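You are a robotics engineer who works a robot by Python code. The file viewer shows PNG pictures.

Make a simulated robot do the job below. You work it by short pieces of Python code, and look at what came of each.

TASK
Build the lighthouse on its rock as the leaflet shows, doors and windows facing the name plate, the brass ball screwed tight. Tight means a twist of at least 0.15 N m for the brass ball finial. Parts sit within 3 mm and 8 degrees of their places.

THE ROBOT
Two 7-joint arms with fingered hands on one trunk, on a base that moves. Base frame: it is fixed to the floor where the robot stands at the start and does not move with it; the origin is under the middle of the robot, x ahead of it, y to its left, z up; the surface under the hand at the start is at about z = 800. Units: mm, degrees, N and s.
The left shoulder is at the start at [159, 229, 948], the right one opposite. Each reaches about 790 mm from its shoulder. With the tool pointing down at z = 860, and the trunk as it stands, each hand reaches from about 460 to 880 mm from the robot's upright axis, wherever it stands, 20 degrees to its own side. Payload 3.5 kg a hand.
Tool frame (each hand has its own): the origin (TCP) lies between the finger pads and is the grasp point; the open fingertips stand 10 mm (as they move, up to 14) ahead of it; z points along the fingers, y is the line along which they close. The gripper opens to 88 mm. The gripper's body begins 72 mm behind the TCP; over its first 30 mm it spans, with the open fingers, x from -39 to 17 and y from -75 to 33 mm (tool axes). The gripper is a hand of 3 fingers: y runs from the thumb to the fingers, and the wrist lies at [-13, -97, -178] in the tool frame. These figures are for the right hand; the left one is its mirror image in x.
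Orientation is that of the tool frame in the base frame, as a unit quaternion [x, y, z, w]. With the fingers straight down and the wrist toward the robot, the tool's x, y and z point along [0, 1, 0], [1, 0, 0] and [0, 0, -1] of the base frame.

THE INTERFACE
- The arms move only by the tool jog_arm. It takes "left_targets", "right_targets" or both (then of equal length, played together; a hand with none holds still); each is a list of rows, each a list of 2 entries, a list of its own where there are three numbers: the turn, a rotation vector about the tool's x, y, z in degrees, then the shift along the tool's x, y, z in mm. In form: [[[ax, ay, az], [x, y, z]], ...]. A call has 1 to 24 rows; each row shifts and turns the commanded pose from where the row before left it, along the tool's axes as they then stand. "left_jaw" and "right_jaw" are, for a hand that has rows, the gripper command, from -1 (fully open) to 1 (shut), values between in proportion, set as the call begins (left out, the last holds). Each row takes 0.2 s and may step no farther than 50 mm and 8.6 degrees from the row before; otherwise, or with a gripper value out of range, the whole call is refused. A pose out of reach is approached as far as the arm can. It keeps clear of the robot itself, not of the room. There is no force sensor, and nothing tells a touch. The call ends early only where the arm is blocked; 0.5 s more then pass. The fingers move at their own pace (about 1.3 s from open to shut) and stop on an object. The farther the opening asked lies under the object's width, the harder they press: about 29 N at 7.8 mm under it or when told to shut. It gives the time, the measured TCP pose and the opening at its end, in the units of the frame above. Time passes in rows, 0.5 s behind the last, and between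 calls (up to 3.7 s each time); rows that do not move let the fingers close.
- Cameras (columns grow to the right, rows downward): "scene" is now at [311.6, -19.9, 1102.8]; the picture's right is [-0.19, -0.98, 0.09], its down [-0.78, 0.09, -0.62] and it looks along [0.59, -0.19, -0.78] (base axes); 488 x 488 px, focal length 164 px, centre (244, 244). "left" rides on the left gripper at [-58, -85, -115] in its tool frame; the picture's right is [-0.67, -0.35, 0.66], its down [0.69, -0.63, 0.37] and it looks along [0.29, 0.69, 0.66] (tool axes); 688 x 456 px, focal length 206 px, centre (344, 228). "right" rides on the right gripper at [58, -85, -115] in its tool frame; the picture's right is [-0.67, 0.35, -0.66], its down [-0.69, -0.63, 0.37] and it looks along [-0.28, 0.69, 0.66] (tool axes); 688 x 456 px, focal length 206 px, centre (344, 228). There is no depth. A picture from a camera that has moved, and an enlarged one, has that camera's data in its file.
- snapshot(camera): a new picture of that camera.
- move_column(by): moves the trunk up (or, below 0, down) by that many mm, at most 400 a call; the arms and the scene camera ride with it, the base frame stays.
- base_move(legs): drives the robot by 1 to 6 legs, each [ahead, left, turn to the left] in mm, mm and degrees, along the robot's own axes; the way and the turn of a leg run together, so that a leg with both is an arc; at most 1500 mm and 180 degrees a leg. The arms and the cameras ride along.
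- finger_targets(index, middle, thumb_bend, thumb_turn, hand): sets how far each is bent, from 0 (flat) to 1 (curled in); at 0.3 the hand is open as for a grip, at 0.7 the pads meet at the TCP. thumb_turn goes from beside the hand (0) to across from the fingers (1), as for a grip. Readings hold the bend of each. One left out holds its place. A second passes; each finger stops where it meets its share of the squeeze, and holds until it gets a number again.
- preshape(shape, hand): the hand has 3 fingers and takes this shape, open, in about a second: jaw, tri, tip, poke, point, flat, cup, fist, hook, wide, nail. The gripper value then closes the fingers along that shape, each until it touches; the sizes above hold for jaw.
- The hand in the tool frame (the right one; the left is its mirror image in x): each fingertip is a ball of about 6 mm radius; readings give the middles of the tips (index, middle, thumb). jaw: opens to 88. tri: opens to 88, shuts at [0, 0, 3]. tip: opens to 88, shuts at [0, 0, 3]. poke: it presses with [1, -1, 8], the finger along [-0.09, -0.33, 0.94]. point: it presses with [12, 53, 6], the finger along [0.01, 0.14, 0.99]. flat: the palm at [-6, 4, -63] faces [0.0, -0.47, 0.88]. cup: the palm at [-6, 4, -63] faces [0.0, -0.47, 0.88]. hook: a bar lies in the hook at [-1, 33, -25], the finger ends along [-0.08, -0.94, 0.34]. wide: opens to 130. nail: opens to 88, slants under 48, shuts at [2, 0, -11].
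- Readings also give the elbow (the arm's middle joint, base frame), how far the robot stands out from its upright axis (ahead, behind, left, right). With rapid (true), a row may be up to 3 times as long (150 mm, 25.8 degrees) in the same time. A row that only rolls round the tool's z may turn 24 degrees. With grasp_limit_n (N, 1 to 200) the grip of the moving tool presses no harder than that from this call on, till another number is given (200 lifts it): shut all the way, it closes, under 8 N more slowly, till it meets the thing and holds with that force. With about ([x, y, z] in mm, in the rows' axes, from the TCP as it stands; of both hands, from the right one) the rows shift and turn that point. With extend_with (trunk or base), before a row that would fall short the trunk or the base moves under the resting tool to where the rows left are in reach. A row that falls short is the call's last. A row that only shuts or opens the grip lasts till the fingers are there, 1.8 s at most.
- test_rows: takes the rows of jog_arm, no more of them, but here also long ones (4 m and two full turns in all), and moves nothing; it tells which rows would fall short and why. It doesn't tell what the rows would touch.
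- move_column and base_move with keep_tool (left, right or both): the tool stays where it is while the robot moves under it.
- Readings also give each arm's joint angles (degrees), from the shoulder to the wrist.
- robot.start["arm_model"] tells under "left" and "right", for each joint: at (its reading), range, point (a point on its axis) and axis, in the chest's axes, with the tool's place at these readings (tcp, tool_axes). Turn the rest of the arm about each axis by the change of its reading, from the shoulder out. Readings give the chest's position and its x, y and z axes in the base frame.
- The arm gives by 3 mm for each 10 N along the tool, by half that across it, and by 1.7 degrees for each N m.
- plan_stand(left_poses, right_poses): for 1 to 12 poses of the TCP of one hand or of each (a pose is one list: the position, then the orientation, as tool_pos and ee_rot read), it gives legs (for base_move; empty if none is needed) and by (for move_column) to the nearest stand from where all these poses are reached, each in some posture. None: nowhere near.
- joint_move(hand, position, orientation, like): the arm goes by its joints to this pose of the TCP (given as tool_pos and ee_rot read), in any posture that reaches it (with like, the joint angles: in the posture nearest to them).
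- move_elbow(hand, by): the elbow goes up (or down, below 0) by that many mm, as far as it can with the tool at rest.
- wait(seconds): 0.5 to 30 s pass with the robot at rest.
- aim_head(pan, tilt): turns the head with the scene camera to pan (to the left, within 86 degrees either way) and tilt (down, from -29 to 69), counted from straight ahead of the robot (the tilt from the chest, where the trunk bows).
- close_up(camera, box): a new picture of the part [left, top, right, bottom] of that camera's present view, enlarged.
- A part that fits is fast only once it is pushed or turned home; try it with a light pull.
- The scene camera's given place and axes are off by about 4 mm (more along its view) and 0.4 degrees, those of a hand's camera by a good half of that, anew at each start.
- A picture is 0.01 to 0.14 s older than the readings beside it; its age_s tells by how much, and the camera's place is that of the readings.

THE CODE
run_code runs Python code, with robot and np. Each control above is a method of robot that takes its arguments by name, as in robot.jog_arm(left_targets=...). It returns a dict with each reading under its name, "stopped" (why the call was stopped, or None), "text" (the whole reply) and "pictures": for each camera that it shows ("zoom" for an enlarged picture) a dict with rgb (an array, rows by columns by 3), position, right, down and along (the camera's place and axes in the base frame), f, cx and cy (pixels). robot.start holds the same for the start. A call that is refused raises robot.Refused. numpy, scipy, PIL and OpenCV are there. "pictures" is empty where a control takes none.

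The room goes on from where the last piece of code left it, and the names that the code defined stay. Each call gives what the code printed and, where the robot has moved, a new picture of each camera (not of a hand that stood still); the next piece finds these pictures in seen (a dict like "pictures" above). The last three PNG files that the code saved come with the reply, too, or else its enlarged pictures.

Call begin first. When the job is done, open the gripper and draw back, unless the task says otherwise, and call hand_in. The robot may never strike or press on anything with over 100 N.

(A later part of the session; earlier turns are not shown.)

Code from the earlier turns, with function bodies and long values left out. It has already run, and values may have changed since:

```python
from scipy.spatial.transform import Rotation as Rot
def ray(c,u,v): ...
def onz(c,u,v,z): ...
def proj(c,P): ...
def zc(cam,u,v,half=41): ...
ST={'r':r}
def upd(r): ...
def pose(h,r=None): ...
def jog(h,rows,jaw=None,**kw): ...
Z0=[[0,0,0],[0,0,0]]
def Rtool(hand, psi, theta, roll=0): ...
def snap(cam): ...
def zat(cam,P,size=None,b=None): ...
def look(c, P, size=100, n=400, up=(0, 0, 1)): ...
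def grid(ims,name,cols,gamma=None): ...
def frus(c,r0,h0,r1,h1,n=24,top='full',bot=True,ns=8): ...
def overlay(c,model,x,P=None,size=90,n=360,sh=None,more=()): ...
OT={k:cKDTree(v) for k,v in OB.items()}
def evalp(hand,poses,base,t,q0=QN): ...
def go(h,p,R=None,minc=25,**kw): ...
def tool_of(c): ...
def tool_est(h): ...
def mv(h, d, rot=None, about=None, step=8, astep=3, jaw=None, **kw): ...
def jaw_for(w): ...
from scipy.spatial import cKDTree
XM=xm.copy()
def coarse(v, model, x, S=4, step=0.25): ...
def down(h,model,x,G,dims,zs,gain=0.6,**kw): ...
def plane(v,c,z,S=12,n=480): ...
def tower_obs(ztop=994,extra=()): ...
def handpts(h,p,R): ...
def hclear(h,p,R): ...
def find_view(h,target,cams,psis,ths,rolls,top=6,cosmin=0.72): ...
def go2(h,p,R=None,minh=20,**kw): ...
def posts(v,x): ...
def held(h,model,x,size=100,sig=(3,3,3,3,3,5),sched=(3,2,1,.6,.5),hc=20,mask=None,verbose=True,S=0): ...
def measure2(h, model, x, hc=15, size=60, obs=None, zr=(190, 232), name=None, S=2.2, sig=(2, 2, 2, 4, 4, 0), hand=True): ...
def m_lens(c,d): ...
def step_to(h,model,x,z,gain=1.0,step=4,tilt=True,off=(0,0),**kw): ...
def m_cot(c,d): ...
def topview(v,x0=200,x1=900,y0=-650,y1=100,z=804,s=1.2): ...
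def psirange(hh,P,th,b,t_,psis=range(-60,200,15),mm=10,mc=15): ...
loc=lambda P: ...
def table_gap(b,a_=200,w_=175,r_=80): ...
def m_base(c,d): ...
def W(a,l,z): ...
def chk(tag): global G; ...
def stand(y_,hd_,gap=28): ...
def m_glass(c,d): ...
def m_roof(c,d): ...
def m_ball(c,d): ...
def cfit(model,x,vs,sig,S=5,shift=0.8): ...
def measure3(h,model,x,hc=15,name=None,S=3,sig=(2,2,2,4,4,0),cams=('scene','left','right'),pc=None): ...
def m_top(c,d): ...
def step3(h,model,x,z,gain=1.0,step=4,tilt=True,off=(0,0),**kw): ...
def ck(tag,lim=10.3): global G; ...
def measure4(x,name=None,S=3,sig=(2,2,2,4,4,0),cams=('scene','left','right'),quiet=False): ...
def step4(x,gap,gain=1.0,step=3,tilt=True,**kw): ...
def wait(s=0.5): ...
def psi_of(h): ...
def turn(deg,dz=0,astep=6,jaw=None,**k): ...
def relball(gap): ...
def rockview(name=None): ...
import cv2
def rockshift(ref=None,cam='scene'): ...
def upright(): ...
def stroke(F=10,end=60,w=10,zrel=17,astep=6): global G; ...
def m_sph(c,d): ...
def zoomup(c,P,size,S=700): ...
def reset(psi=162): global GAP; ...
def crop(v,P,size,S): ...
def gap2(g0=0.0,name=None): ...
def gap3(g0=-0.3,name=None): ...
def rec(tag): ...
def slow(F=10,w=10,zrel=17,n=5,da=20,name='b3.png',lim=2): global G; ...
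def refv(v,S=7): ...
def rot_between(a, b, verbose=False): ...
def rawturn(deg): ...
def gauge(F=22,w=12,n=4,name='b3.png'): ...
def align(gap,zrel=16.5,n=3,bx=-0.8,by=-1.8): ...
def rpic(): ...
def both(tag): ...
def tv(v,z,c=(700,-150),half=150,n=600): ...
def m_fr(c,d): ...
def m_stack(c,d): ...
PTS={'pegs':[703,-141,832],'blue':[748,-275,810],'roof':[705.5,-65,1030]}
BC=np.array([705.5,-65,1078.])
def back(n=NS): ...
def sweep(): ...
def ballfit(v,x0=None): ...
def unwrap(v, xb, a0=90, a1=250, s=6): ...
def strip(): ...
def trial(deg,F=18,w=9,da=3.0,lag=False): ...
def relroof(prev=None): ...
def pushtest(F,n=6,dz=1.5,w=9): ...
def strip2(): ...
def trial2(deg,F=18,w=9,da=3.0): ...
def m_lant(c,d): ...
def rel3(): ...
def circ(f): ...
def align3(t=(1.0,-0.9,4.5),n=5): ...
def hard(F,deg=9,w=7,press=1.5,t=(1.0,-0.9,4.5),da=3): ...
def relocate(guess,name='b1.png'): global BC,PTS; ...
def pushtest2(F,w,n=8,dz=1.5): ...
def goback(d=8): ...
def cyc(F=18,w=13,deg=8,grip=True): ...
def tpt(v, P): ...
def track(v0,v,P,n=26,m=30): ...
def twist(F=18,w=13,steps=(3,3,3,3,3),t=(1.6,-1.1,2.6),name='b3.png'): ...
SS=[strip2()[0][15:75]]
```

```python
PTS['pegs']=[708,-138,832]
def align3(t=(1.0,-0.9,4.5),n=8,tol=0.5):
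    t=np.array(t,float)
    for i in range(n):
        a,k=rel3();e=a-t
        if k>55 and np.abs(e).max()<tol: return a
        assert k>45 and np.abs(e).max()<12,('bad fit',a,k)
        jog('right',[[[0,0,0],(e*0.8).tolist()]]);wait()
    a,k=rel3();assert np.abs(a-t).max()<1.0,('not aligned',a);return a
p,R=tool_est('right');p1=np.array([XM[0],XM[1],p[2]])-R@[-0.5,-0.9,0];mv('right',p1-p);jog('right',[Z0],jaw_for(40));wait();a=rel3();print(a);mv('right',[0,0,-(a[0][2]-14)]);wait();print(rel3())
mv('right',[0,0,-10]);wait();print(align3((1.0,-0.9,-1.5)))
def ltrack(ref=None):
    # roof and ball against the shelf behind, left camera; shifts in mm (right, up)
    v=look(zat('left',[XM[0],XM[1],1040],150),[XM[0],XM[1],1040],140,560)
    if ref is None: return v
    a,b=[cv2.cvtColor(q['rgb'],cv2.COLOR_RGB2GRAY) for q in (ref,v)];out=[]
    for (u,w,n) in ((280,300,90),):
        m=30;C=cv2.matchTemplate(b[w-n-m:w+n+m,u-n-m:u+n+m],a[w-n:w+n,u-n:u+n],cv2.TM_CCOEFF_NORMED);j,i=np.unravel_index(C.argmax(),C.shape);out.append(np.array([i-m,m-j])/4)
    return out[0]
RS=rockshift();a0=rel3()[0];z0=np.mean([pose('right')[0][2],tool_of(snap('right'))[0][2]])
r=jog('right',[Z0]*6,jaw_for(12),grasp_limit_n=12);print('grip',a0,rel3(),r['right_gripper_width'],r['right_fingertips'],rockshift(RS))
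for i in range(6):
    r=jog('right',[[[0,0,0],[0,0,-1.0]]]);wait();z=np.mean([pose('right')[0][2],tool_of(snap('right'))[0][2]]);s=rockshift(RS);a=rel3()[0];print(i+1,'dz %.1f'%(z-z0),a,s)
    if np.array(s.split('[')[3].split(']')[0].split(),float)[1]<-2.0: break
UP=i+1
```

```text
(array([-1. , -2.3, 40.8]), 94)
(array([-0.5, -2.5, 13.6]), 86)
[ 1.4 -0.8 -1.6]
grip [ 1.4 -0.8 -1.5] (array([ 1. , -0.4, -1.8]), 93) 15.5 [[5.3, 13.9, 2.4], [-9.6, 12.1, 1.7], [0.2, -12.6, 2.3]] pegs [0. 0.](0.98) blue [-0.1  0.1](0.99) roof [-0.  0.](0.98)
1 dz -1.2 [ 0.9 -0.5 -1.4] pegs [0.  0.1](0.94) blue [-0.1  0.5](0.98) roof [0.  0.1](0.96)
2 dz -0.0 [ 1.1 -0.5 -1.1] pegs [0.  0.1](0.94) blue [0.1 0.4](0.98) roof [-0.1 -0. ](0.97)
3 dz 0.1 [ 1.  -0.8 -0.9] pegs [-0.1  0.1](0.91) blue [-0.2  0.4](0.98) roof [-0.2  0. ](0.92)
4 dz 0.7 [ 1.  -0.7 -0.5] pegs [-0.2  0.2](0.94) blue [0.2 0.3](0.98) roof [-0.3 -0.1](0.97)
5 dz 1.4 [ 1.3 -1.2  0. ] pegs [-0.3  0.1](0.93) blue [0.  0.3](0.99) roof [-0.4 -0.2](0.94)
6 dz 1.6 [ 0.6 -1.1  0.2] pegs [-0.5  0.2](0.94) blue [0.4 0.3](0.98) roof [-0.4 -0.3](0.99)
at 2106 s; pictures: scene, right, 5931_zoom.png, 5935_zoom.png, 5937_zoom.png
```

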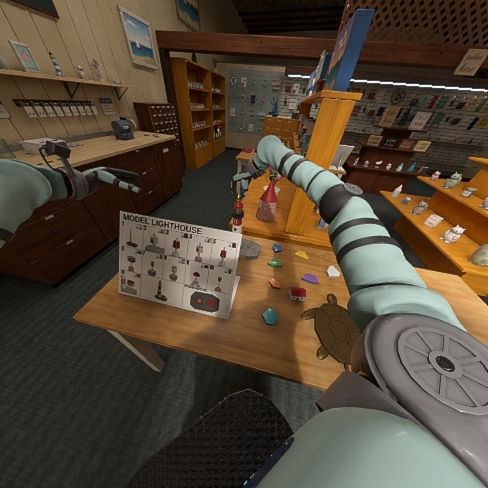

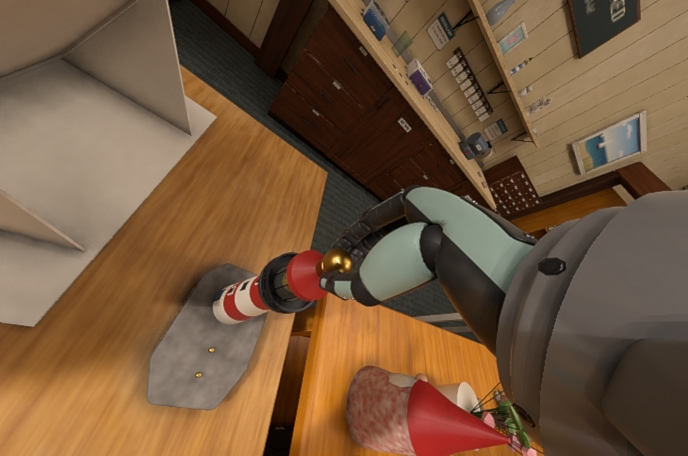

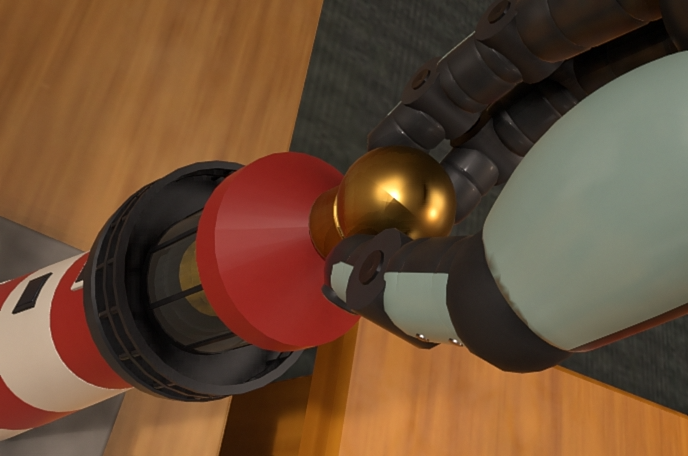

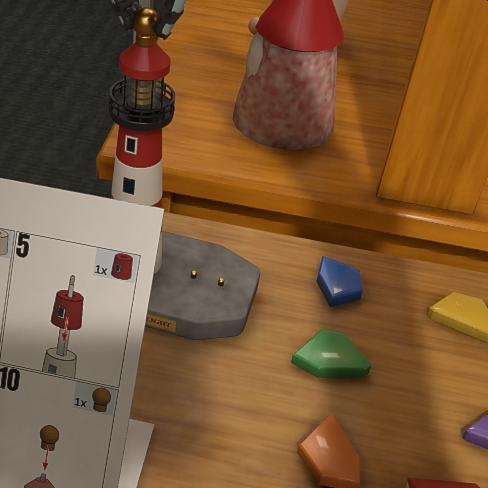

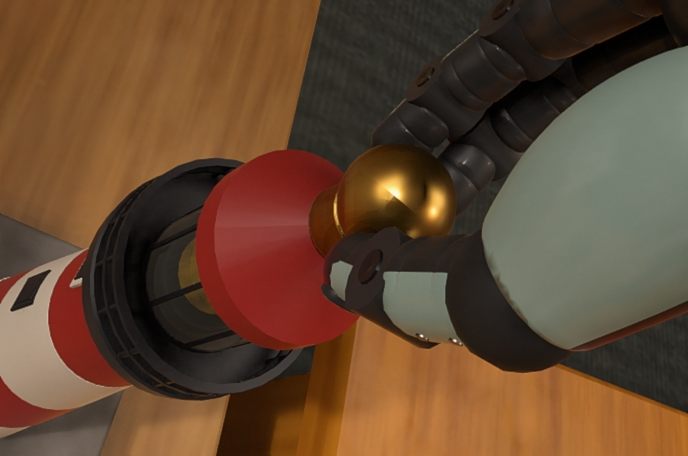

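```python
for i in range(4):
    r=jog('right',[[[0,0,0],[0,0,-1.0]]]);wait();UP+=1;z=np.mean([pose('right')[0][2],tool_of(snap('right'))[0][2]]);s=rockshift(RS);a=rel3()[0];print(UP,'dz %.1f'%(z-z0),a,r['right_gripper_width'],s)
    if np.array(s.split('[')[3].split(']')[0].split(),float)[1]<-1.8 or a[2]>2: break
grid([look(zat('left',BC,70),BC-[0,0,4],60,450)['rgb']],'b3.png',1,0.7)
```

```text
7 dz 2.0 [ 0.6 -1.   0.6] 15.4 pegs [-0.7 -0.2](0.94) blue [0.4 0.2](0.98) roof [-0.3 -1.1](0.97)
8 dz 2.5 [ 0.6 -1.   0.8] 15.2 pegs [-1.2 -0.3](0.95) blue [0.5 0.2](0.98) roof [-0.3 -1.2](0.96)
9 dz 2.6 [ 0.6 -1.   0.9] 15.1 pegs [-1.2 -0.4](0.94) blue [0.4 0.2](0.98) roof [-0.1 -1.5](0.92)
10 dz 13.9 [-3.3 -0.6 13.4] 14.0 pegs [-0.8 -0.8](0.97) blue [-0.   0.9](0.99) roof [-0. -1.](0.96)
at 2111 s; pictures: scene, right, b3.png
```

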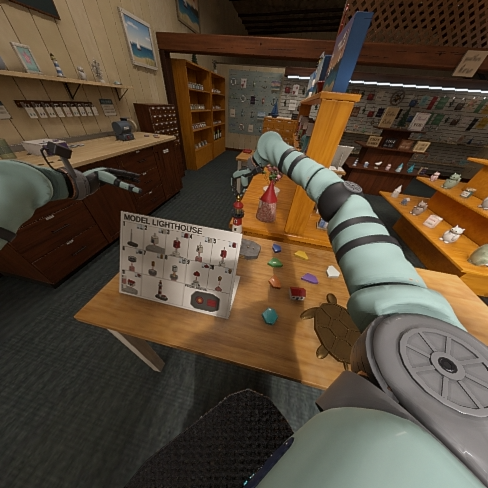

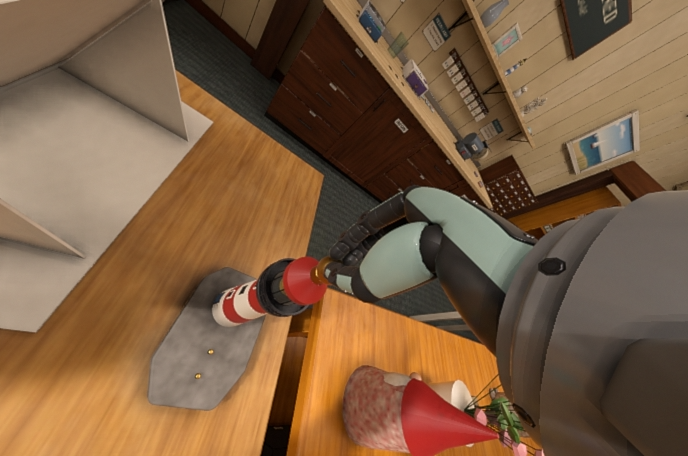

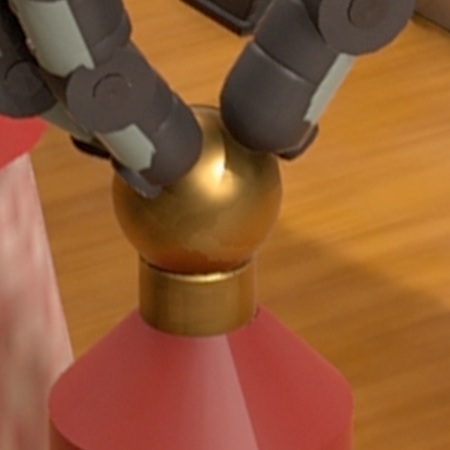

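```python
jog('right',[Z0]*2,jaw_for(50),grasp_limit_n=18);mv('right',[0,0,45]);wait();relocate([728,-64]);print(XM[:2])
rockpts=np.array([[675,-22],[650,-135],[662,-172],[730,-192],[765,-150],[782,-72],[770,-20],[700,-4]],float)
E=np.vstack([np.linspace(rockpts[i],rockpts[(i+1)%8],20) for i in range(8)]+[rockpts.mean(0)+(np.linspace(rockpts[i],rockpts[(i+1)%8],20)-rockpts.mean(0))*k for i in range(8) for k in (0.75,0.5,0.25)])
OT['rock']=cKDTree(np.c_[E,np.full(len(E),827)])
base=np.array(ST['r']['robot x, y, heading'])
for psi in (80,100,120):
  for P in ([590,-165,812],[600,-180,812]):
    R=Rtool('right',psi,90,0)@Rot.from_euler('x',-9,degrees=True).as_matrix()
    o=evalp('right',[([650,-200,1130],Rtool('right',psi,90)),(np.array(P)+[0,0,100],R),(P,R)],base,240,np.array(ST['r']['right_joint angles']));print(psi,P,[(a[1],a[2]) for a in o],o[-1][0],hclear('right',np.array(P,float),R),(R@[0,-27,2])[2])
```

```text
scene [728.9 -63.3] [122]
left [728.3 -62.6] [94]
right [729.1 -65. ] [89]
[728.7 -63.6]
80 [590, -165, 812] [(47, (164, 'leaflet')), (28, (-23, 'leaflet')), (38, (16, 'leaflet'))] [  28.1   56.9  -36.   105.6   43.2 -101.9  120.6] (-4, 'table') -6.199107237276509
80 [600, -180, 812] [(47, (164, 'leaflet')), (29, (-12, 'leaflet')), (39, (32, 'leaflet'))] [ 28.3  60.5 -37.4 104.8  43.7 -97.6 120.1] (5, 'table') -6.199107237276509
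100 [590, -165, 812] [(47, (165, 'leaflet')), (25, (-1, 'leaflet')), (36, (25, 'leaflet'))] [ 30.9  70.3 -46.9 108.3  38.1 -73.7 106. ] (-2, 'table') -6.199107237276509
100 [600, -180, 812] [(47, (165, 'leaflet')), (27, (13, 'leaflet')), (37, (41, 'leaflet'))] [ 31.   73.  -48.1 107.1  37.8 -69.4 105.2] (1, 'table') -6.199107237276509
120 [590, -165, 812] [(50, (178, 'leaflet')), (28, (43, 'leaflet')), (38, (45, 'gems'))] [ 33.9  78.5 -54.7 106.4  33.9 -45.7  86.6] (3, 'table') -6.199107237276509
120 [600, -180, 812] [(50, (178, 'leaflet')), (30, (57, 'leaflet')), (39, (44, 'gems'))] [ 33.6  80.3 -55.2 104.6  33.9 -41.6  84.9] (-7, 'table') -6.199107237276509
at 2114 s; pictures: scene, right, b1.png
```

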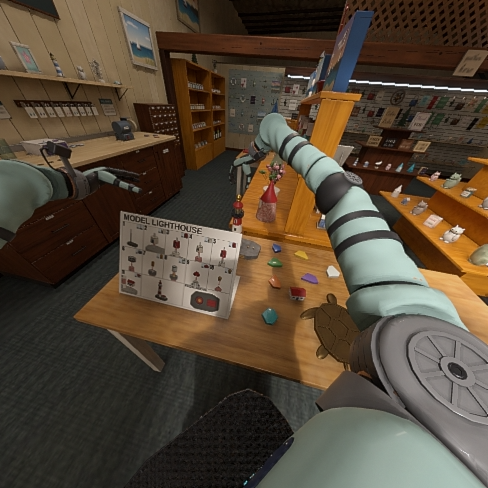

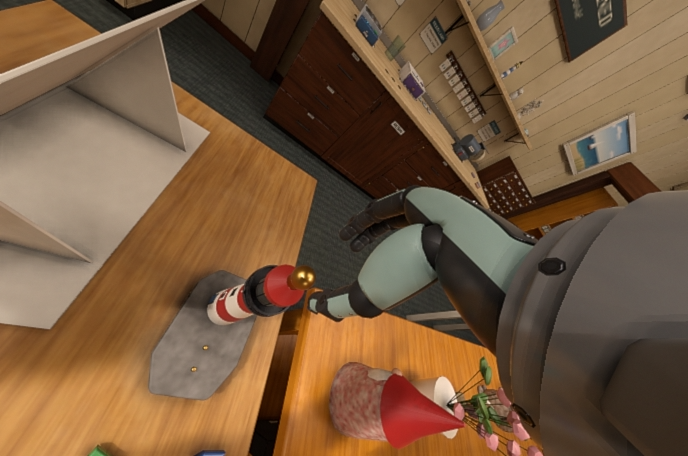

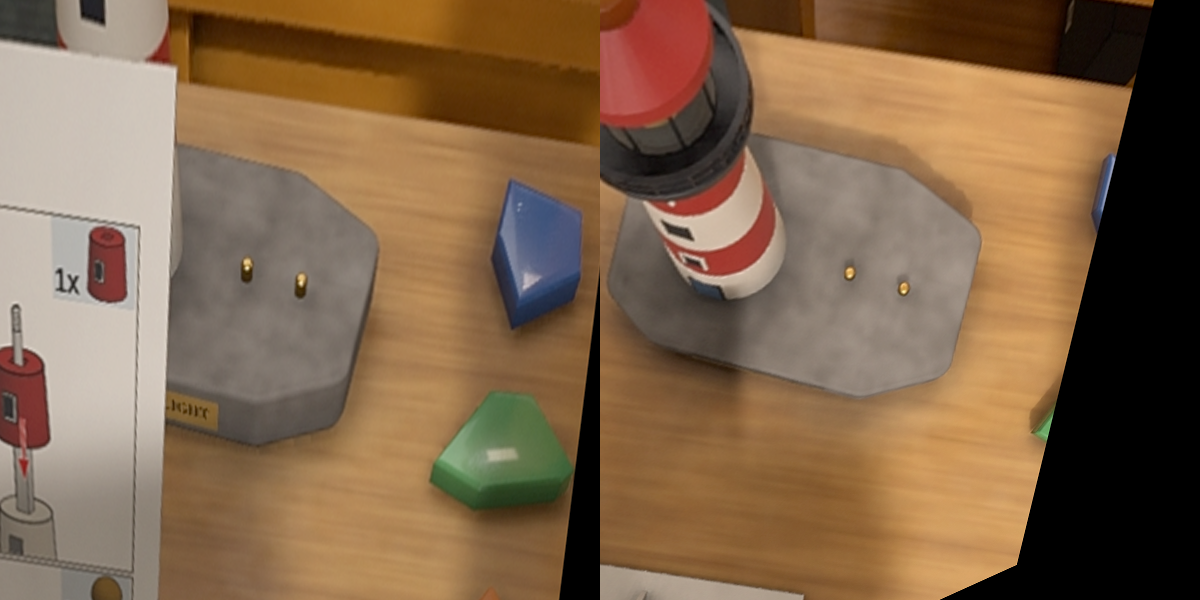

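```python
go2('right',[690,-130,1150],Rtool('right',135,90));go2('right',[630,-195,1130],Rtool('right',122,90))
Rc=Rtool('right',122,90,0)@Rot.from_euler('x',-9,degrees=True).as_matrix()
go2('right',[600,-180,950],Rc);go2('right',[598,-172,835],Rc,minh=12);wait();print(ST['r']['right_tool_pos'],ST['r']['right_fingertips'])
```

```text
right at [ 689.7 -130.  1149.1] err [-0.3  0.  -0.9] rot err [-0.  -0.1 -0.2] w 48.0 q [94.3, 82.1, -68.4, 73.3, 120.2, -79.8, 27.1] elbow [426.4, -399.1, 1251.4]
   clearance (156, 'mast')
right at [ 630.6 -196.9 1131.6] err [ 0.6 -1.9  1.6] rot err [ 0.1 -0.1  0.4] w 48.0 q [90.3, 100.4, -69.6, 99.1, 113.3, -75.5, 47.5] elbow [371.0, -479.9, 1262.2]
   clearance (180, 'leaflet')
right at [ 599.1 -180.9  948.3] err [-0.9 -0.9 -1.7] rot err [-0.1 -0.1  0. ] w 48.0 q [71.3, 100.2, -82.4, 117.8, 56.6, -41.2, 78.9] elbow [373.3, -491.3, 1227.5]
   clearance (66, 'leaflet')
Traceback (most recent call last):
  File "code283", line 3, in <module>
    go2('right',[600,-180,950],Rc);go2('right',[598,-172,835],Rc,minh=12);wait();print(ST['r']['right_tool_pos'],ST['r']['right_fingertips'])
                                   ~~~^^^^^^^^^^^^^^^^^^^^^^^^^^^^^^^^^^^
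  File "code149", line 4, in go2
    if w[0]<minh: raise RuntimeError(f'hand too near {w}')
                  ^^^^^^^^^^^^^^^^^^^^^^^^^^^^^^^^^^^^^^^^
RuntimeError: hand too near (8, 'rock')
at 2120 s; pictures: scene, right
```

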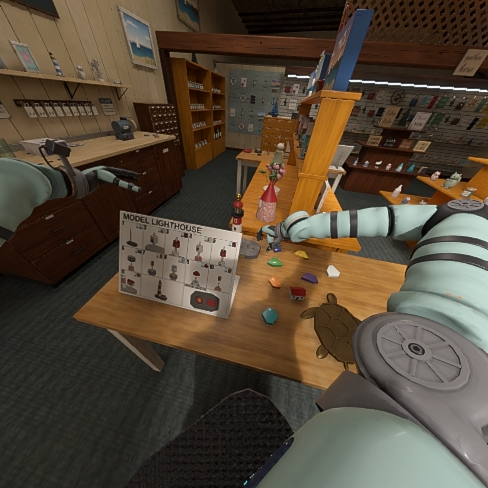

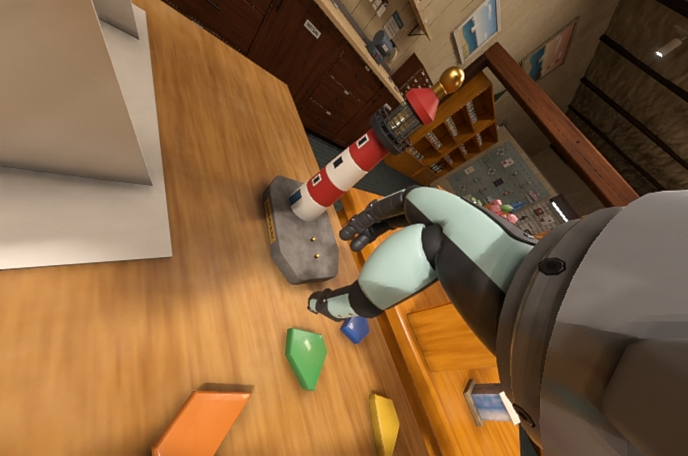

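```python
b=snap('right');print([onz(b,*uv,808) for uv in ((250,392),(205,383),(288,328),(286,355))],onz(b,172,257,802),onz(b,290,283,801),onz(b,275,255,801))
go2('right',[588,-168,835],Rc,minh=12);wait();print(ST['r']['right_tool_pos'],ST['r']['right_fingertips'])
```

```text
[array([ 568.5, -248.2,  808. ]), array([ 539. , -218.5,  808. ]), array([ 629.2, -218.1,  808. ]), array([ 614.5, -241.9,  808. ])] [545.4 -99.6 802. ] [ 662.1 -169.1  801. ] [ 657.1 -124.5  801. ]
right at [ 590.4 -166.7  834.9] err [ 2.4  1.3 -0.1] rot err [-0.1 -0.1  0. ] w 48.0 q [55.4, 86.8, -80.0, 110.7, 30.0, -40.6, 98.0] elbow [400.7, -465.9, 1160.7]
   clearance (60, 'leaflet')
[590.3, -166.6, 834.9] [[5.2, 31.4, 3.0], [-9.5, 29.8, 2.8], [-0.3, -30.3, 2.5]]
at 2122 s; pictures: scene, right
```

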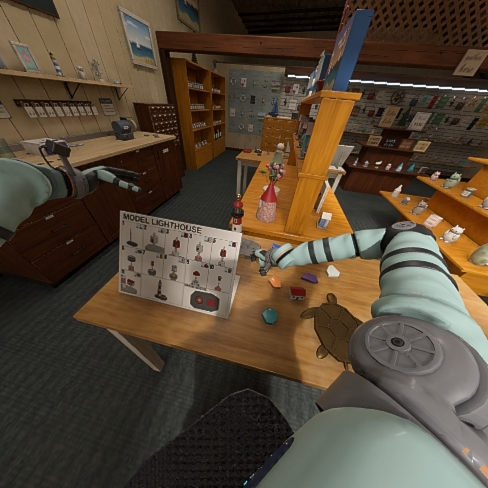

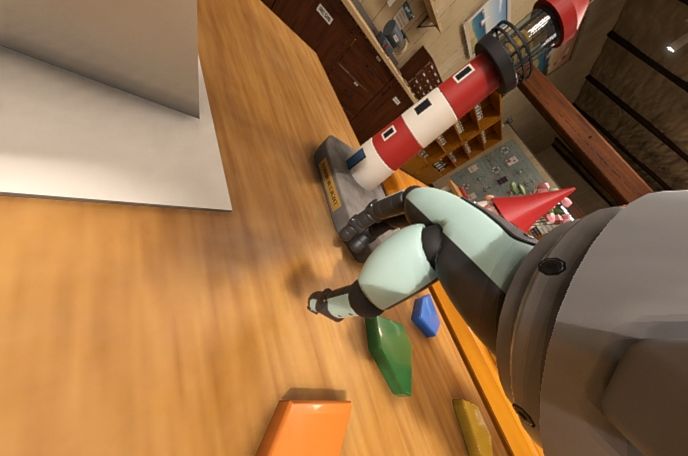

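```python
def dpose(a,b):
    # change of the right tool pose from picture a to b: rotation (deg) and shift of the TCP (mm), tool axes
    ga,gb=[cv2.cvtColor(v['rgb'],cv2.COLOR_RGB2GRAY) for v in (a,b)];H,Wd=ga.shape
    m=np.ones((H,Wd),np.uint8);m[178:,335:]=0;m[230:330,270:340]=0;m[:8]=0;m[-8:]=0;m[:,:8]=0;m[:,-8:]=0;m[315:400,360:415]=1
    nb=lambda g:((g.astype(np.float32)-cv2.GaussianBlur(g.astype(np.float32),(0,0),8))*3+128).clip(0,255).astype(np.uint8)
    p=cv2.goodFeaturesToTrack(ga,500,0.004,5,mask=m);q,s,e=cv2.calcOpticalFlowPyrLK(nb(ga),nb(gb),p,None,winSize=(17,17),maxLevel=3);k=s[:,0]>0;p=p[k,0]+.5;q=q[k,0]+.5
    P=[];keep=[]
    for u in p:
        o,d=ray(a,*u);t=(804-o[2])/d[2] if d[2]<-0.05 else 1e9;X_=o+d*t
        tw=(XM[:2]-o[:2])@d[:2]/(d[:2]@d[:2]);near_tower=np.linalg.norm((o+d*tw)[:2]-XM[:2])<36 and 810<(o+d*tw)[2]<1095
        if near_tower: P.append(o+d*(tw-18));keep.append(True)
        elif X_[0]<790 and X_[1]<150 and t<700: P.append(X_);keep.append(not(X_[1]>-80 and X_[0]<560))
        else: P.append(o+d*3000);keep.append(np.degrees(np.arctan2(d[1],d[0]))>15)
    P=np.array(P)[keep];q=q[keep];pt,Rt=tool_of(a)
    def f(y):
        Rd=Rt@Rot.from_rotvec(np.radians(y[:3])).as_matrix()@Rt.T
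        c=dict(a,position=pt+Rt@y[3:]+Rd@(a['position']-pt),right=Rd@a['right'],down=Rd@a['down'],along=Rd@a['along']);return (proj(c,P)-q).ravel()
    from scipy.optimize import least_squares
    y=least_squares(f,np.zeros(6),loss='soft_l1',f_scale=0.5).x;y=least_squares(f,y,loss='cauchy',f_scale=0.15).x
    return y,int((np.abs(f(y).reshape(-1,2)).max(1)<0.3).sum())
mv('right',[0,0,-19]);wait();print(ST['r']['right_tool_pos'],ST['r']['right_fingertips'])
REF=snap('right');UT=tpt(REF,[0,-32,-5]);tpic=lambda:zc('right',UT[0],UT[1],38);T0=tpic();TV=[T0];dn=tool_of(REF)[1].T@[0,0,-1];cmd=np.zeros(3)
def rep():
    y,k=dpose(REF,snap('right'));v=tpic();TV.append(v)
    with np.printoptions(precision=2): print('cmd',cmd,'rot',y[:3],'lag',cmd-y[3:],k,'thumb',ST['r']['right_fingertips'][2],ST['r']['right_bend'][2:],track(T0,v,[7,-36,-14],m=60))
    return cmd-y[3:]
for i in range(7):
    jog('right',[[[0,0,0],(dn*1.5).tolist()]]);wait();cmd+=dn*1.5;lag=rep()
    if lag[2]>4.2: break
grid([v['rgb'][:,120:570] for v in (TV[0],TV[-3],TV[-1])],'b3.png',3,0.8)
```

```text
[589.3, -166.9, 816.4] [[5.2, 31.4, 3.0], [-9.5, 29.8, 2.8], [-0.3, -30.3, 2.5]]
cmd [-0.   -0.23  1.48] rot [ 0.01  0.   -0.01] lag [ 0.27  0.49 -0.08] 154 thumb [-0.3, -30.3, 2.5] [0.48, 1.0] (array([-0.,  0.]), np.float32(0.99668944))
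cmd [-0.   -0.47  2.96] rot [ 0.19  0.   -0.  ] lag [-0.01  0.64  0.77] 156 thumb [-0.3, -30.3, 2.5] [0.48, 1.0] (array([-0.35, -0.15]), np.float32(0.9653262))
cmd [-0.   -0.7   4.44] rot [ 0.26 -0.01 -0.04] lag [0.4  0.25 2.03] 146 thumb [-0.7, -31.0, 2.0] [0.48, 1.0] (array([-0.21, -0.53]), np.float32(0.9624095))
cmd [-0.   -0.94  5.93] rot [ 0.39 -0.01 -0.06] lag [ 0.   -0.25  3.32] 140 thumb [-0.7, -31.0, 2.0] [0.49, 1.0] (array([-0.5 , -0.77]), np.float32(0.9408612))
cmd [-0.   -1.17  7.41] rot [ 0.49 -0.02 -0.1 ] lag [-0.03 -0.37  5.25] 153 thumb [0.7, -30.6, 2.7] [0.46, 1.0] (array([-0.04,  0.08]), np.float32(0.9450877))
at 2129 s; pictures: scene, right, b3.png
```

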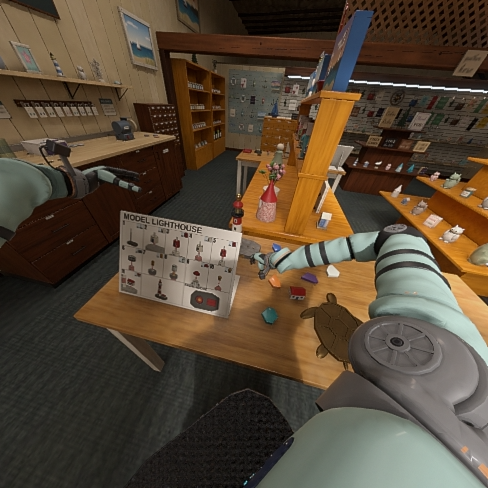

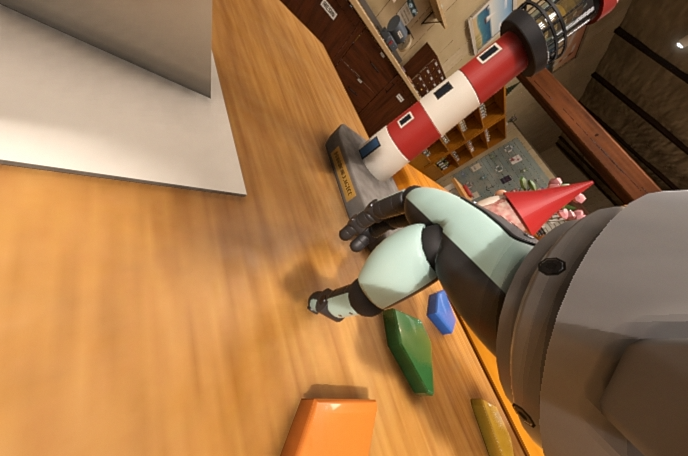

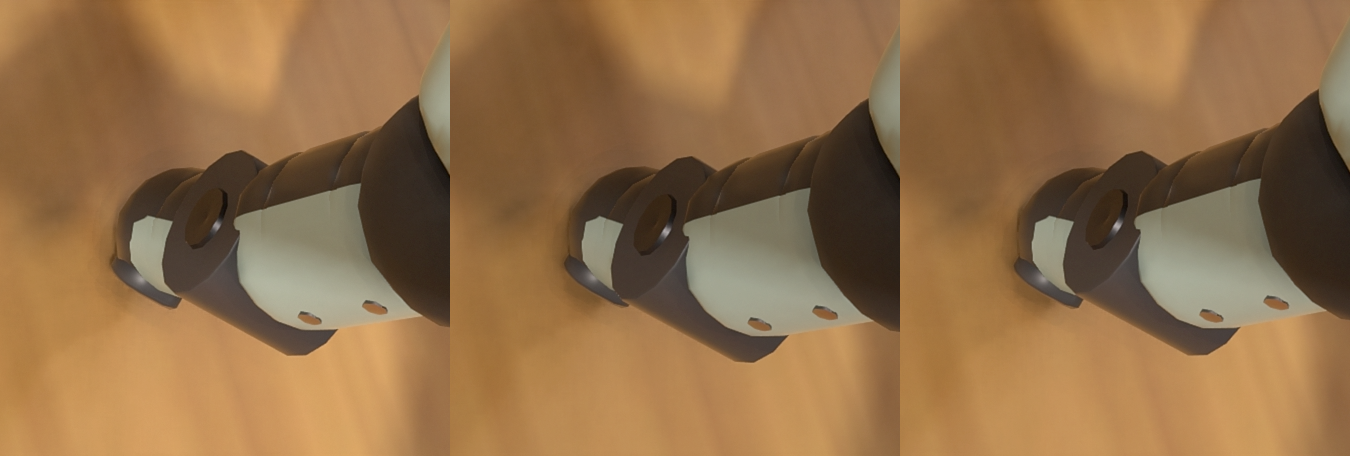

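```python
Rr=tool_of(REF)[1];ex=np.array([1.,0,0]);TV=[tpic()];T0=TV[0]
for i in range(8):
    jog('right',[[[0,0,0],(ex*1.5).tolist()]]);wait();cmd+=ex*1.5;lag=rep()
    if abs(lag[0])>4: break
grid([v['rgb'][:,120:570] for v in (TV[0],TV[1],TV[2],TV[3],TV[5],TV[-1])],'b3.png',3,0.8)
jog('right',[[[0,0,0],(-dn*7.5).tolist()]]);wait();cmd-=dn*7.5;rep()
```

```text
cmd [ 1.5  -1.17  7.41] rot [ 0.55 -0.05 -0.14] lag [ 0.97 -0.75  4.89] 145 thumb [-1.0, -31.5, 2.5] [0.48, 1.0] (array([-0.54, -0.66]), np.float32(0.98253316))
cmd [ 3.   -1.17  7.41] rot [ 0.45 -0.15 -0.22] lag [ 1.65 -0.21  5.19] 150 thumb [-0.7, -31.0, 2.6] [0.47, 1.0] (array([-0.73, -0.11]), np.float32(0.98167944))
cmd [ 4.5  -1.17  7.41] rot [ 0.58 -0.2  -0.32] lag [ 2.62 -0.57  4.97] 151 thumb [-2.1, -31.5, 2.4] [0.47, 1.0] (array([-1.07, -0.54]), np.float32(0.96165746))
cmd [ 6.   -1.17  7.41] rot [ 0.53 -0.12 -0.35] lag [ 2.06 -0.22  4.83] 147 thumb [1.1, -31.5, 2.6] [0.46, 0.99] (array([ 0.34, -1.08]), np.float32(0.98195326))
cmd [ 7.5  -1.17  7.41] rot [ 0.64 -0.06 -0.37] lag [2.01 0.05 5.14] 125 thumb [0.0, -30.2, 3.2] [0.47, 0.99] (array([ 0.49, -0.55]), np.float32(0.9931471))
cmd [ 9.   -1.17  7.41] rot [ 0.54 -0.06 -0.38] lag [1.57 0.09 4.95] 117 thumb [0.1, -31.9, 2.4] [0.48, 0.99] (array([ 0.23, -1.21]), np.float32(0.97608864))
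cmd [10.5  -1.17  7.41] rot [ 0.66 -0.04 -0.37] lag [ 1.78 -0.26  5.33] 111 thumb [-1.3, -32.4, 2.7] [0.45, 0.99] (array([-0.11, -0.6 ]), np.float32(0.9826999))
cmd [12.   -1.17  7.41] rot [ 0.61 -0.02 -0.36] lag [0.87 0.08 4.86] 95 thumb [-0.6, -31.9, 1.5] [0.49, 0.99] (array([-0.15, -1.16]), np.float32(0.9659603))
cmd [12.  0.  0.] rot [0.09 0.33 0.17] lag [-0.59  0.73 -0.6 ] 92 thumb [-0.1, -30.9, 1.4] [0.48, 1.0] (array([ 0.14, -0.68]), np.float32(0.9813961))
at 2139 s; pictures: scene, right, b3.png
```

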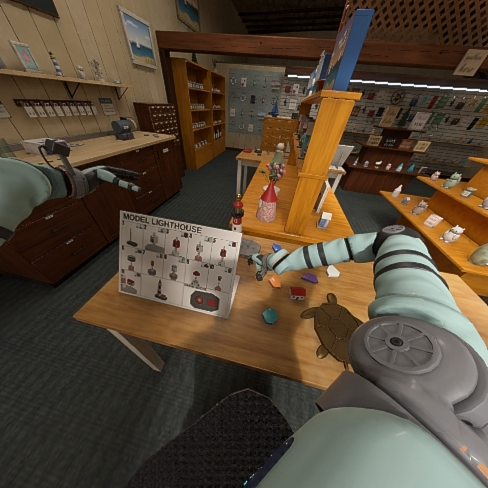

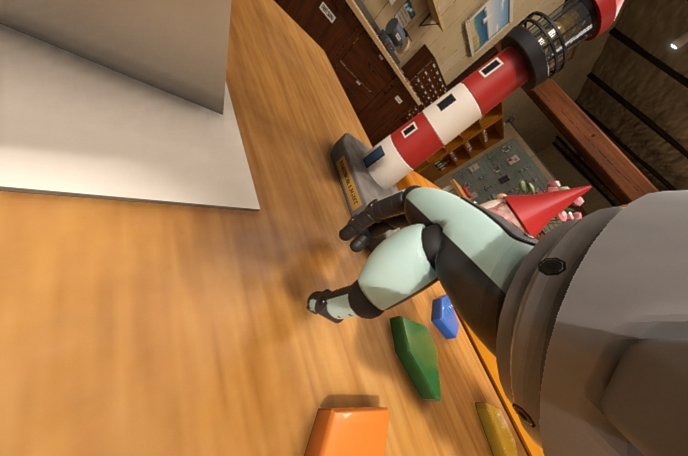

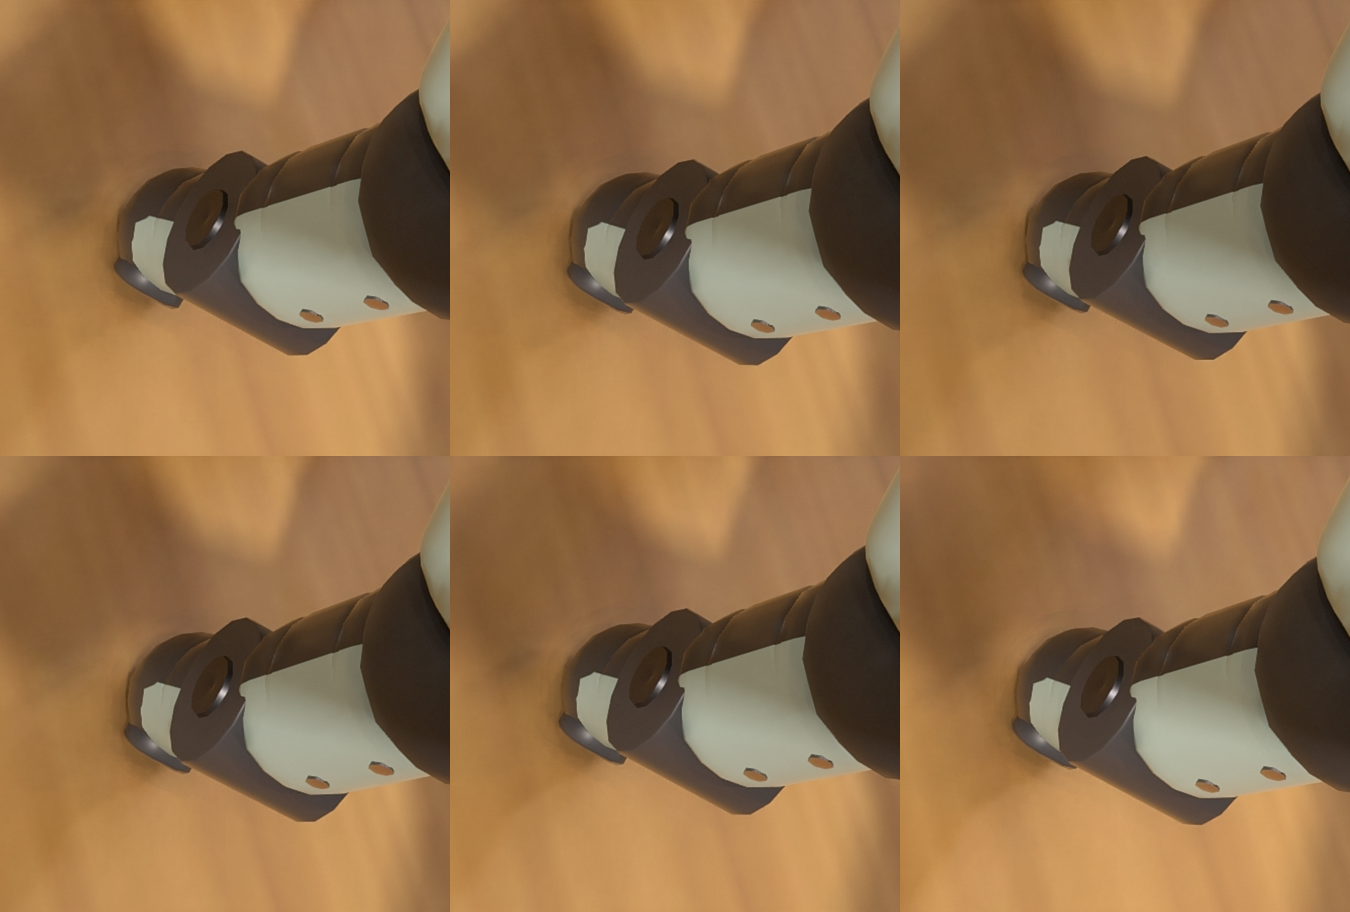

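```python
mv('right',[0,0,110],step=20);wait()
def m_pegs(c,d):
    E=[]
    for s in (-1,1):
        o=np.array([0,s*13.9,0]);E+=[(P+o,T) for P,T in frus(c-o,d[0],0,d[0],d[1],top='far',n=8,ns=4)]
    return E
vs=[zat(c,[710,-138,830],90) for c in ('scene','left','right')]
xp=np.r_[709,-137,827,0,0,164.5,2.85,7.5]
xp=cfit(m_pegs,xp,vs,[3,3,1,0,0,4,0.3,1],S=5)
grid([overlay(v,m_pegs,xp,xp[:3],60,420) for v in ST['cv']],'b1.png',3,0.8)
hd=xp[5];ax=np.array([np.cos(np.radians(hd+90)),np.sin(np.radians(hd+90))]);fr=np.array([np.cos(np.radians(hd)),np.sin(np.radians(hd))])
print('pegs rel mast',(xp[:2]-XM[:2])@ax,(xp[:2]-XM[:2])@fr)
Pg=np.r_[XM[:2]+ax*64+fr*3,809]
for th in (55,65,75):
    Rg=Rtool('right',hd-90,th);R2=Rtool('right',95,th)
    o=evalp('right',[(Pg+[0,0,110],Rg),(Pg,Rg),(np.array([694,-131,809]),R2)],base,240,np.array(ST['r']['right_joint angles']));print(th,[(a[1],a[2]) for a in o],o[1][0],o[2][0])
    for P_,R_ in ((Pg+[0,0,110],Rg),(Pg+[0,0,50],Rg),(Pg,Rg)):
        S_=handpts('right',P_,R_);print('   ',{k:round((t.query(S_[:,:3])[0]-S_[:,3]).min()) for k,t in OT.items()})
```

```text
[707.18, -136.78, 827.47, 0.0, 0.0, 164.13, 2.85, 5.74] sd [0.56, 0.14, 0.5, 0.18, 0.03, 0.12] inl [24, 45, 46] of 48 rms 0.08
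pegs rel mast 76.24528752030236 0.7221896057639917
55 [(54, (60, 'mast')), (68, (9, 'rock')), (69, (13, 'rock'))] [ 30.6  50.3 -23.4  75.8  39.2 -49.6 101.6] [ 34.   60.5 -35.9  70.8  74.2 -30.3  59.4]
    {'leaflet': 162, 'table': 100, 'shelftable': 139, 'gnome': 213, 'upright': 168, 'mast': 43, 'gems': 130, 'cottage': 230, 'rock': 76}
    {'leaflet': 145, 'table': 41, 'shelftable': 114, 'gnome': 213, 'upright': 168, 'mast': 39, 'gems': 87, 'cottage': 207, 'rock': 16}
    {'leaflet': 136, 'table': 1, 'shelftable': 109, 'gnome': 213, 'upright': 168, 'mast': 40, 'gems': 64, 'cottage': 198, 'rock': -9}
65 [(55, (47, 'mast')), (65, (18, 'rock')), (71, (19, 'rock'))] [ 38.8  54.8 -35.9  74.7  45.  -58.6 106.8] [ 38.   61.2 -39.6  73.3  64.1 -40.5  71.3]
    {'leaflet': 162, 'table': 101, 'shelftable': 140, 'gnome': 213, 'upright': 170, 'mast': 43, 'gems': 130, 'cottage': 241, 'rock': 77}
    {'leaflet': 145, 'table': 42, 'shelftable': 115, 'gnome': 213, 'upright': 170, 'mast': 39, 'gems': 93, 'cottage': 217, 'rock': 17}
    {'leaflet': 136, 'table': 1, 'shelftable': 108, 'gnome': 213, 'upright': 170, 'mast': 40, 'gems': 70, 'cottage': 207, 'rock': -7}
75 [(58, (34, 'mast')), (64, (26, 'rock')), (70, (26, 'rock'))] [ 47.3  55.9 -46.6  71.8  51.6 -67.4 108.3] [ 43.   61.2 -44.9  74.4  59.7 -50.9  78.3]
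    {'leaflet': 162, 'table': 102, 'shelftable': 141, 'gnome': 213, 'upright': 172, 'mast': 43, 'gems': 131, 'cottage': 251, 'rock': 78}
    {'leaflet': 146, 'table': 43, 'shelftable': 115, 'gnome': 213, 'upright': 172, 'mast': 39, 'gems': 96, 'cottage': 227, 'rock': 19}
    {'leaflet': 136, 'table': 0, 'shelftable': 108, 'gnome': 213, 'upright': 172, 'mast': 41, 'gems': 75, 'cottage': 216, 'rock': -3}
at 2141 s; pictures: scene, right, b1.png
```

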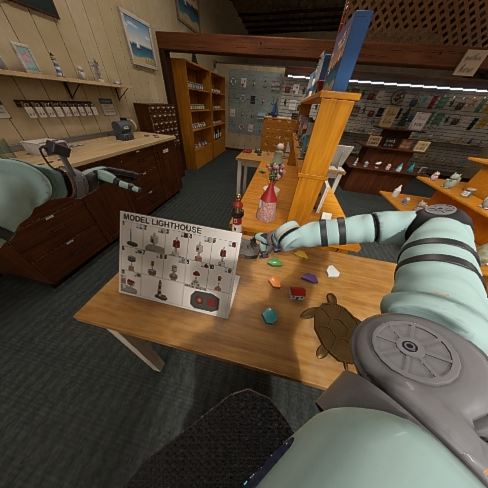

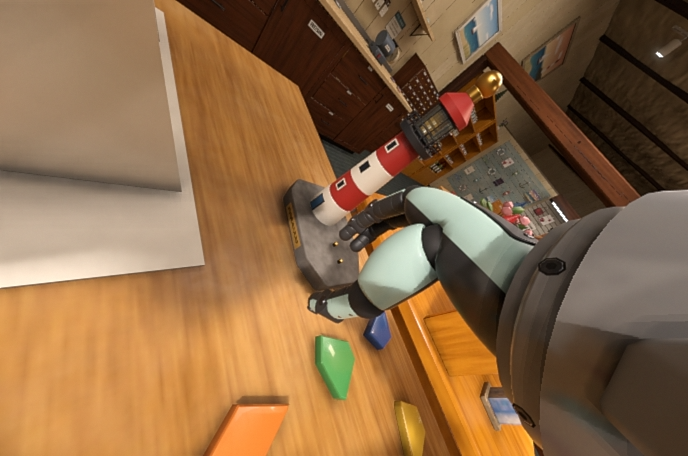

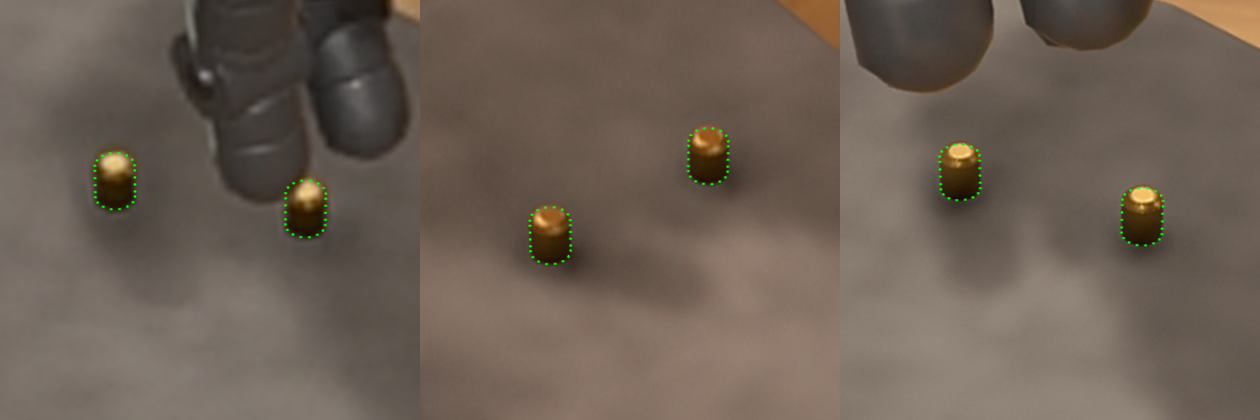

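```python
Rg=Rtool('right',hd-90,65)
go2('right',[650,-185,950],Rtool('right',105,78));go2('right',Pg+[0,-10,110],Rg)
r=upd(robot.preshape(shape='wide',hand='right'));print(r['right_gripper_width'],r['right_fingertips'],r['right_bend'])
go('right',Pg+[0,0,45],Rg,minc=15);wait()
vr=zat('right',[710,-120,830],260);p,R=tool_est('right');tips=[p+R@np.array(f) for f in ST['r']['right_fingertips']];print(tips)
im=tv(vr,827)
for t in tips: cv2.circle(im,(int((0-t[1])*2),int((850-t[0])*2)),12,(0,255,0),1)
im2=tv(zat('scene',[700,-100,830],260),827)
for t in tips: cv2.circle(im2,(int((0-t[1])*2),int((850-t[0])*2)),12,(0,255,0),1)
grid([im,im2],'b2.png',2,0.8)
```

```text
right at [ 649.6 -184.3  948.7] err [-0.4  0.7 -1.3] rot err [0.3 0.1 0.4] w 48.6 q [75.2, 94.5, -83.9, 100.8, 82.5, -42.0, 73.3] elbow [393.0, -467.6, 1222.0]
   clearance (60, 'leaflet')
right at [ 709.2 -134.7  921.2] err [ 0.9 -0.3  2.2] rot err [-0.3 -0.2 -0.3] w 48.6 q [71.8, 79.3, -80.0, 89.7, 63.4, -54.2, 124.7] elbow [430.4, -409.1, 1177.3]
   clearance (60, 'mast')
127.0 [[5.1, 69.8, -12.2], [-10.1, 69.6, -9.2], [-1.2, -70.1, -11.9]] [0.13, 0.17, 0.0, 1.0]
right at [ 706.2 -125.2  853.6] err [-2.1 -0.8 -0.4] rot err [-0.2  0.1 -0.1] w 129.2 q [67.5, 72.7, -82.6, 84.3, 54.1, -49.3, 130.3] elbow [439.6, -395.1, 1144.0]
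   clearance (55, 'mast')
[array([ 772.7, -144.5,  865.6]), array([ 769.9, -157. ,  858. ]), array([ 635.9, -109.7,  864.2])]
at 2147 s; pictures: scene, right, b2.png
```

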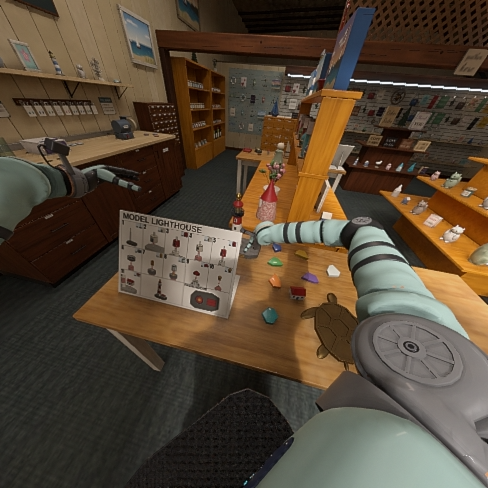

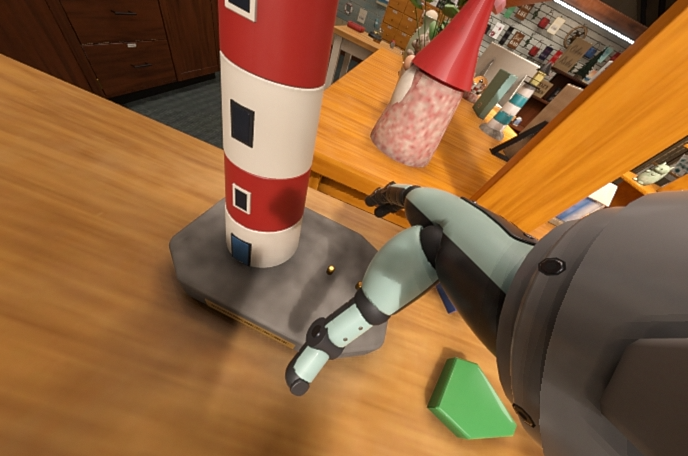

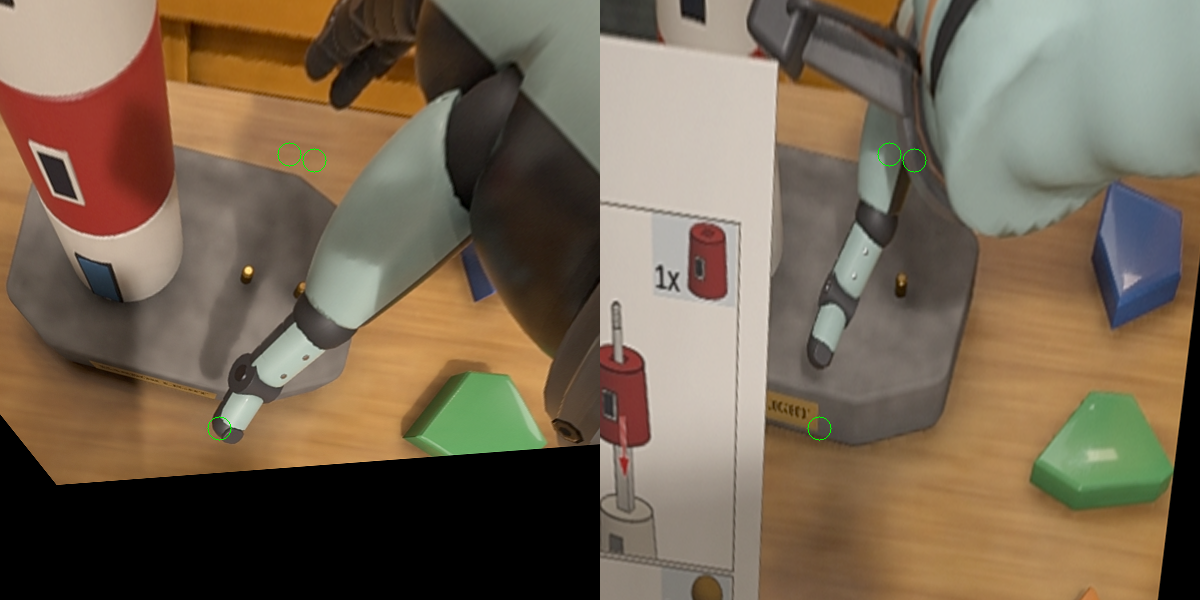

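```python
mv('right',[0,-15,45],step=15);r=upd(robot.preshape(shape='jaw',hand='right'));print(r['right_gripper_width'])
q0=np.array(ST['r']['right_joint angles'])
for psi in (80,90):
  for th in (35,45):
    Rd=Rtool('right',psi,th);f=np.array([np.cos(np.radians(psi)),np.sin(np.radians(psi)),0]);P0=np.r_[XM[:2],853.]
    ps=[(P0-f*70+[0,0,25],Rd),(P0,Rd),(P0+[-45,-3,0],Rd)]
    o=evalp('right',ps,base,240,q0);print(psi,th,[(a[1],a[2]) for a in o],o[1][0],o[2][0])
    for P_,R_ in ps[:2]:
        S_=handpts('right',P_,R_);print('   ',{k:round((t.query(S_[:,:3])[0]-S_[:,3]).min()) for k,t in OT.items()})
```

```text
85.5
80 35 [(65, (57, 'rock')), (65, (22, 'mast')), (62, (29, 'rock'))] [ 35.1  47.3 -23.1  67.4  47.7 -26.   87.4] [ 24.5  39.1  -7.8  81.5  41.4 -37.7  86.6]
    {'leaflet': 164, 'table': 57, 'shelftable': 110, 'gnome': 201, 'upright': 153, 'mast': 47, 'gems': 86, 'cottage': 197, 'rock': 33}
    {'leaflet': 136, 'table': 32, 'shelftable': 101, 'gnome': 210, 'upright': 190, 'mast': 14, 'gems': 117, 'cottage': 246, 'rock': 8}
80 45 [(63, (68, 'rock')), (67, (15, 'mast')), (61, (41, 'rock'))] [ 39.2  49.9 -28.1  69.   46.9 -37.7  93.5] [ 28.   42.2 -11.9  83.   40.8 -49.9  92.7]
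    {'leaflet': 164, 'table': 58, 'shelftable': 110, 'gnome': 201, 'upright': 155, 'mast': 47, 'gems': 93, 'cottage': 205, 'rock': 34}
    {'leaflet': 136, 'table': 33, 'shelftable': 101, 'gnome': 210, 'upright': 195, 'mast': 13, 'gems': 127, 'cottage': 253, 'rock': 9}
90 35 [(58, (58, 'rock')), (58, (22, 'mast')), (68, (27, 'rock'))] [ 61.7  62.9 -84.3  60.1  61.2   7.8  97.1] [ 34.7  59.1 -38.   75.7  60.2 -15.6  82.1]
    {'leaflet': 178, 'table': 58, 'shelftable': 98, 'gnome': 184, 'upright': 136, 'mast': 48, 'gems': 88, 'cottage': 210, 'rock': 34}
    {'leaflet': 137, 'table': 33, 'shelftable': 97, 'gnome': 208, 'upright': 187, 'mast': 13, 'gems': 113, 'cottage': 248, 'rock': 8}
90 45 [(45, (68, 'rock')), (61, (15, 'mast')), (65, (40, 'rock'))] [ 59.5  63.1 -73.7  63.2  74.2 -10.3  81.6] [ 39.2  61.4 -42.3  78.5  54.3 -27.3  92.4]
    {'leaflet': 178, 'table': 58, 'shelftable': 98, 'gnome': 185, 'upright': 140, 'mast': 47, 'gems': 98, 'cottage': 216, 'rock': 35}
    {'leaflet': 137, 'table': 34, 'shelftable': 99, 'gnome': 208, 'upright': 193, 'mast': 13, 'gems': 124, 'cottage': 254, 'rock': 9}
at 2149 s; pictures: scene, right
```

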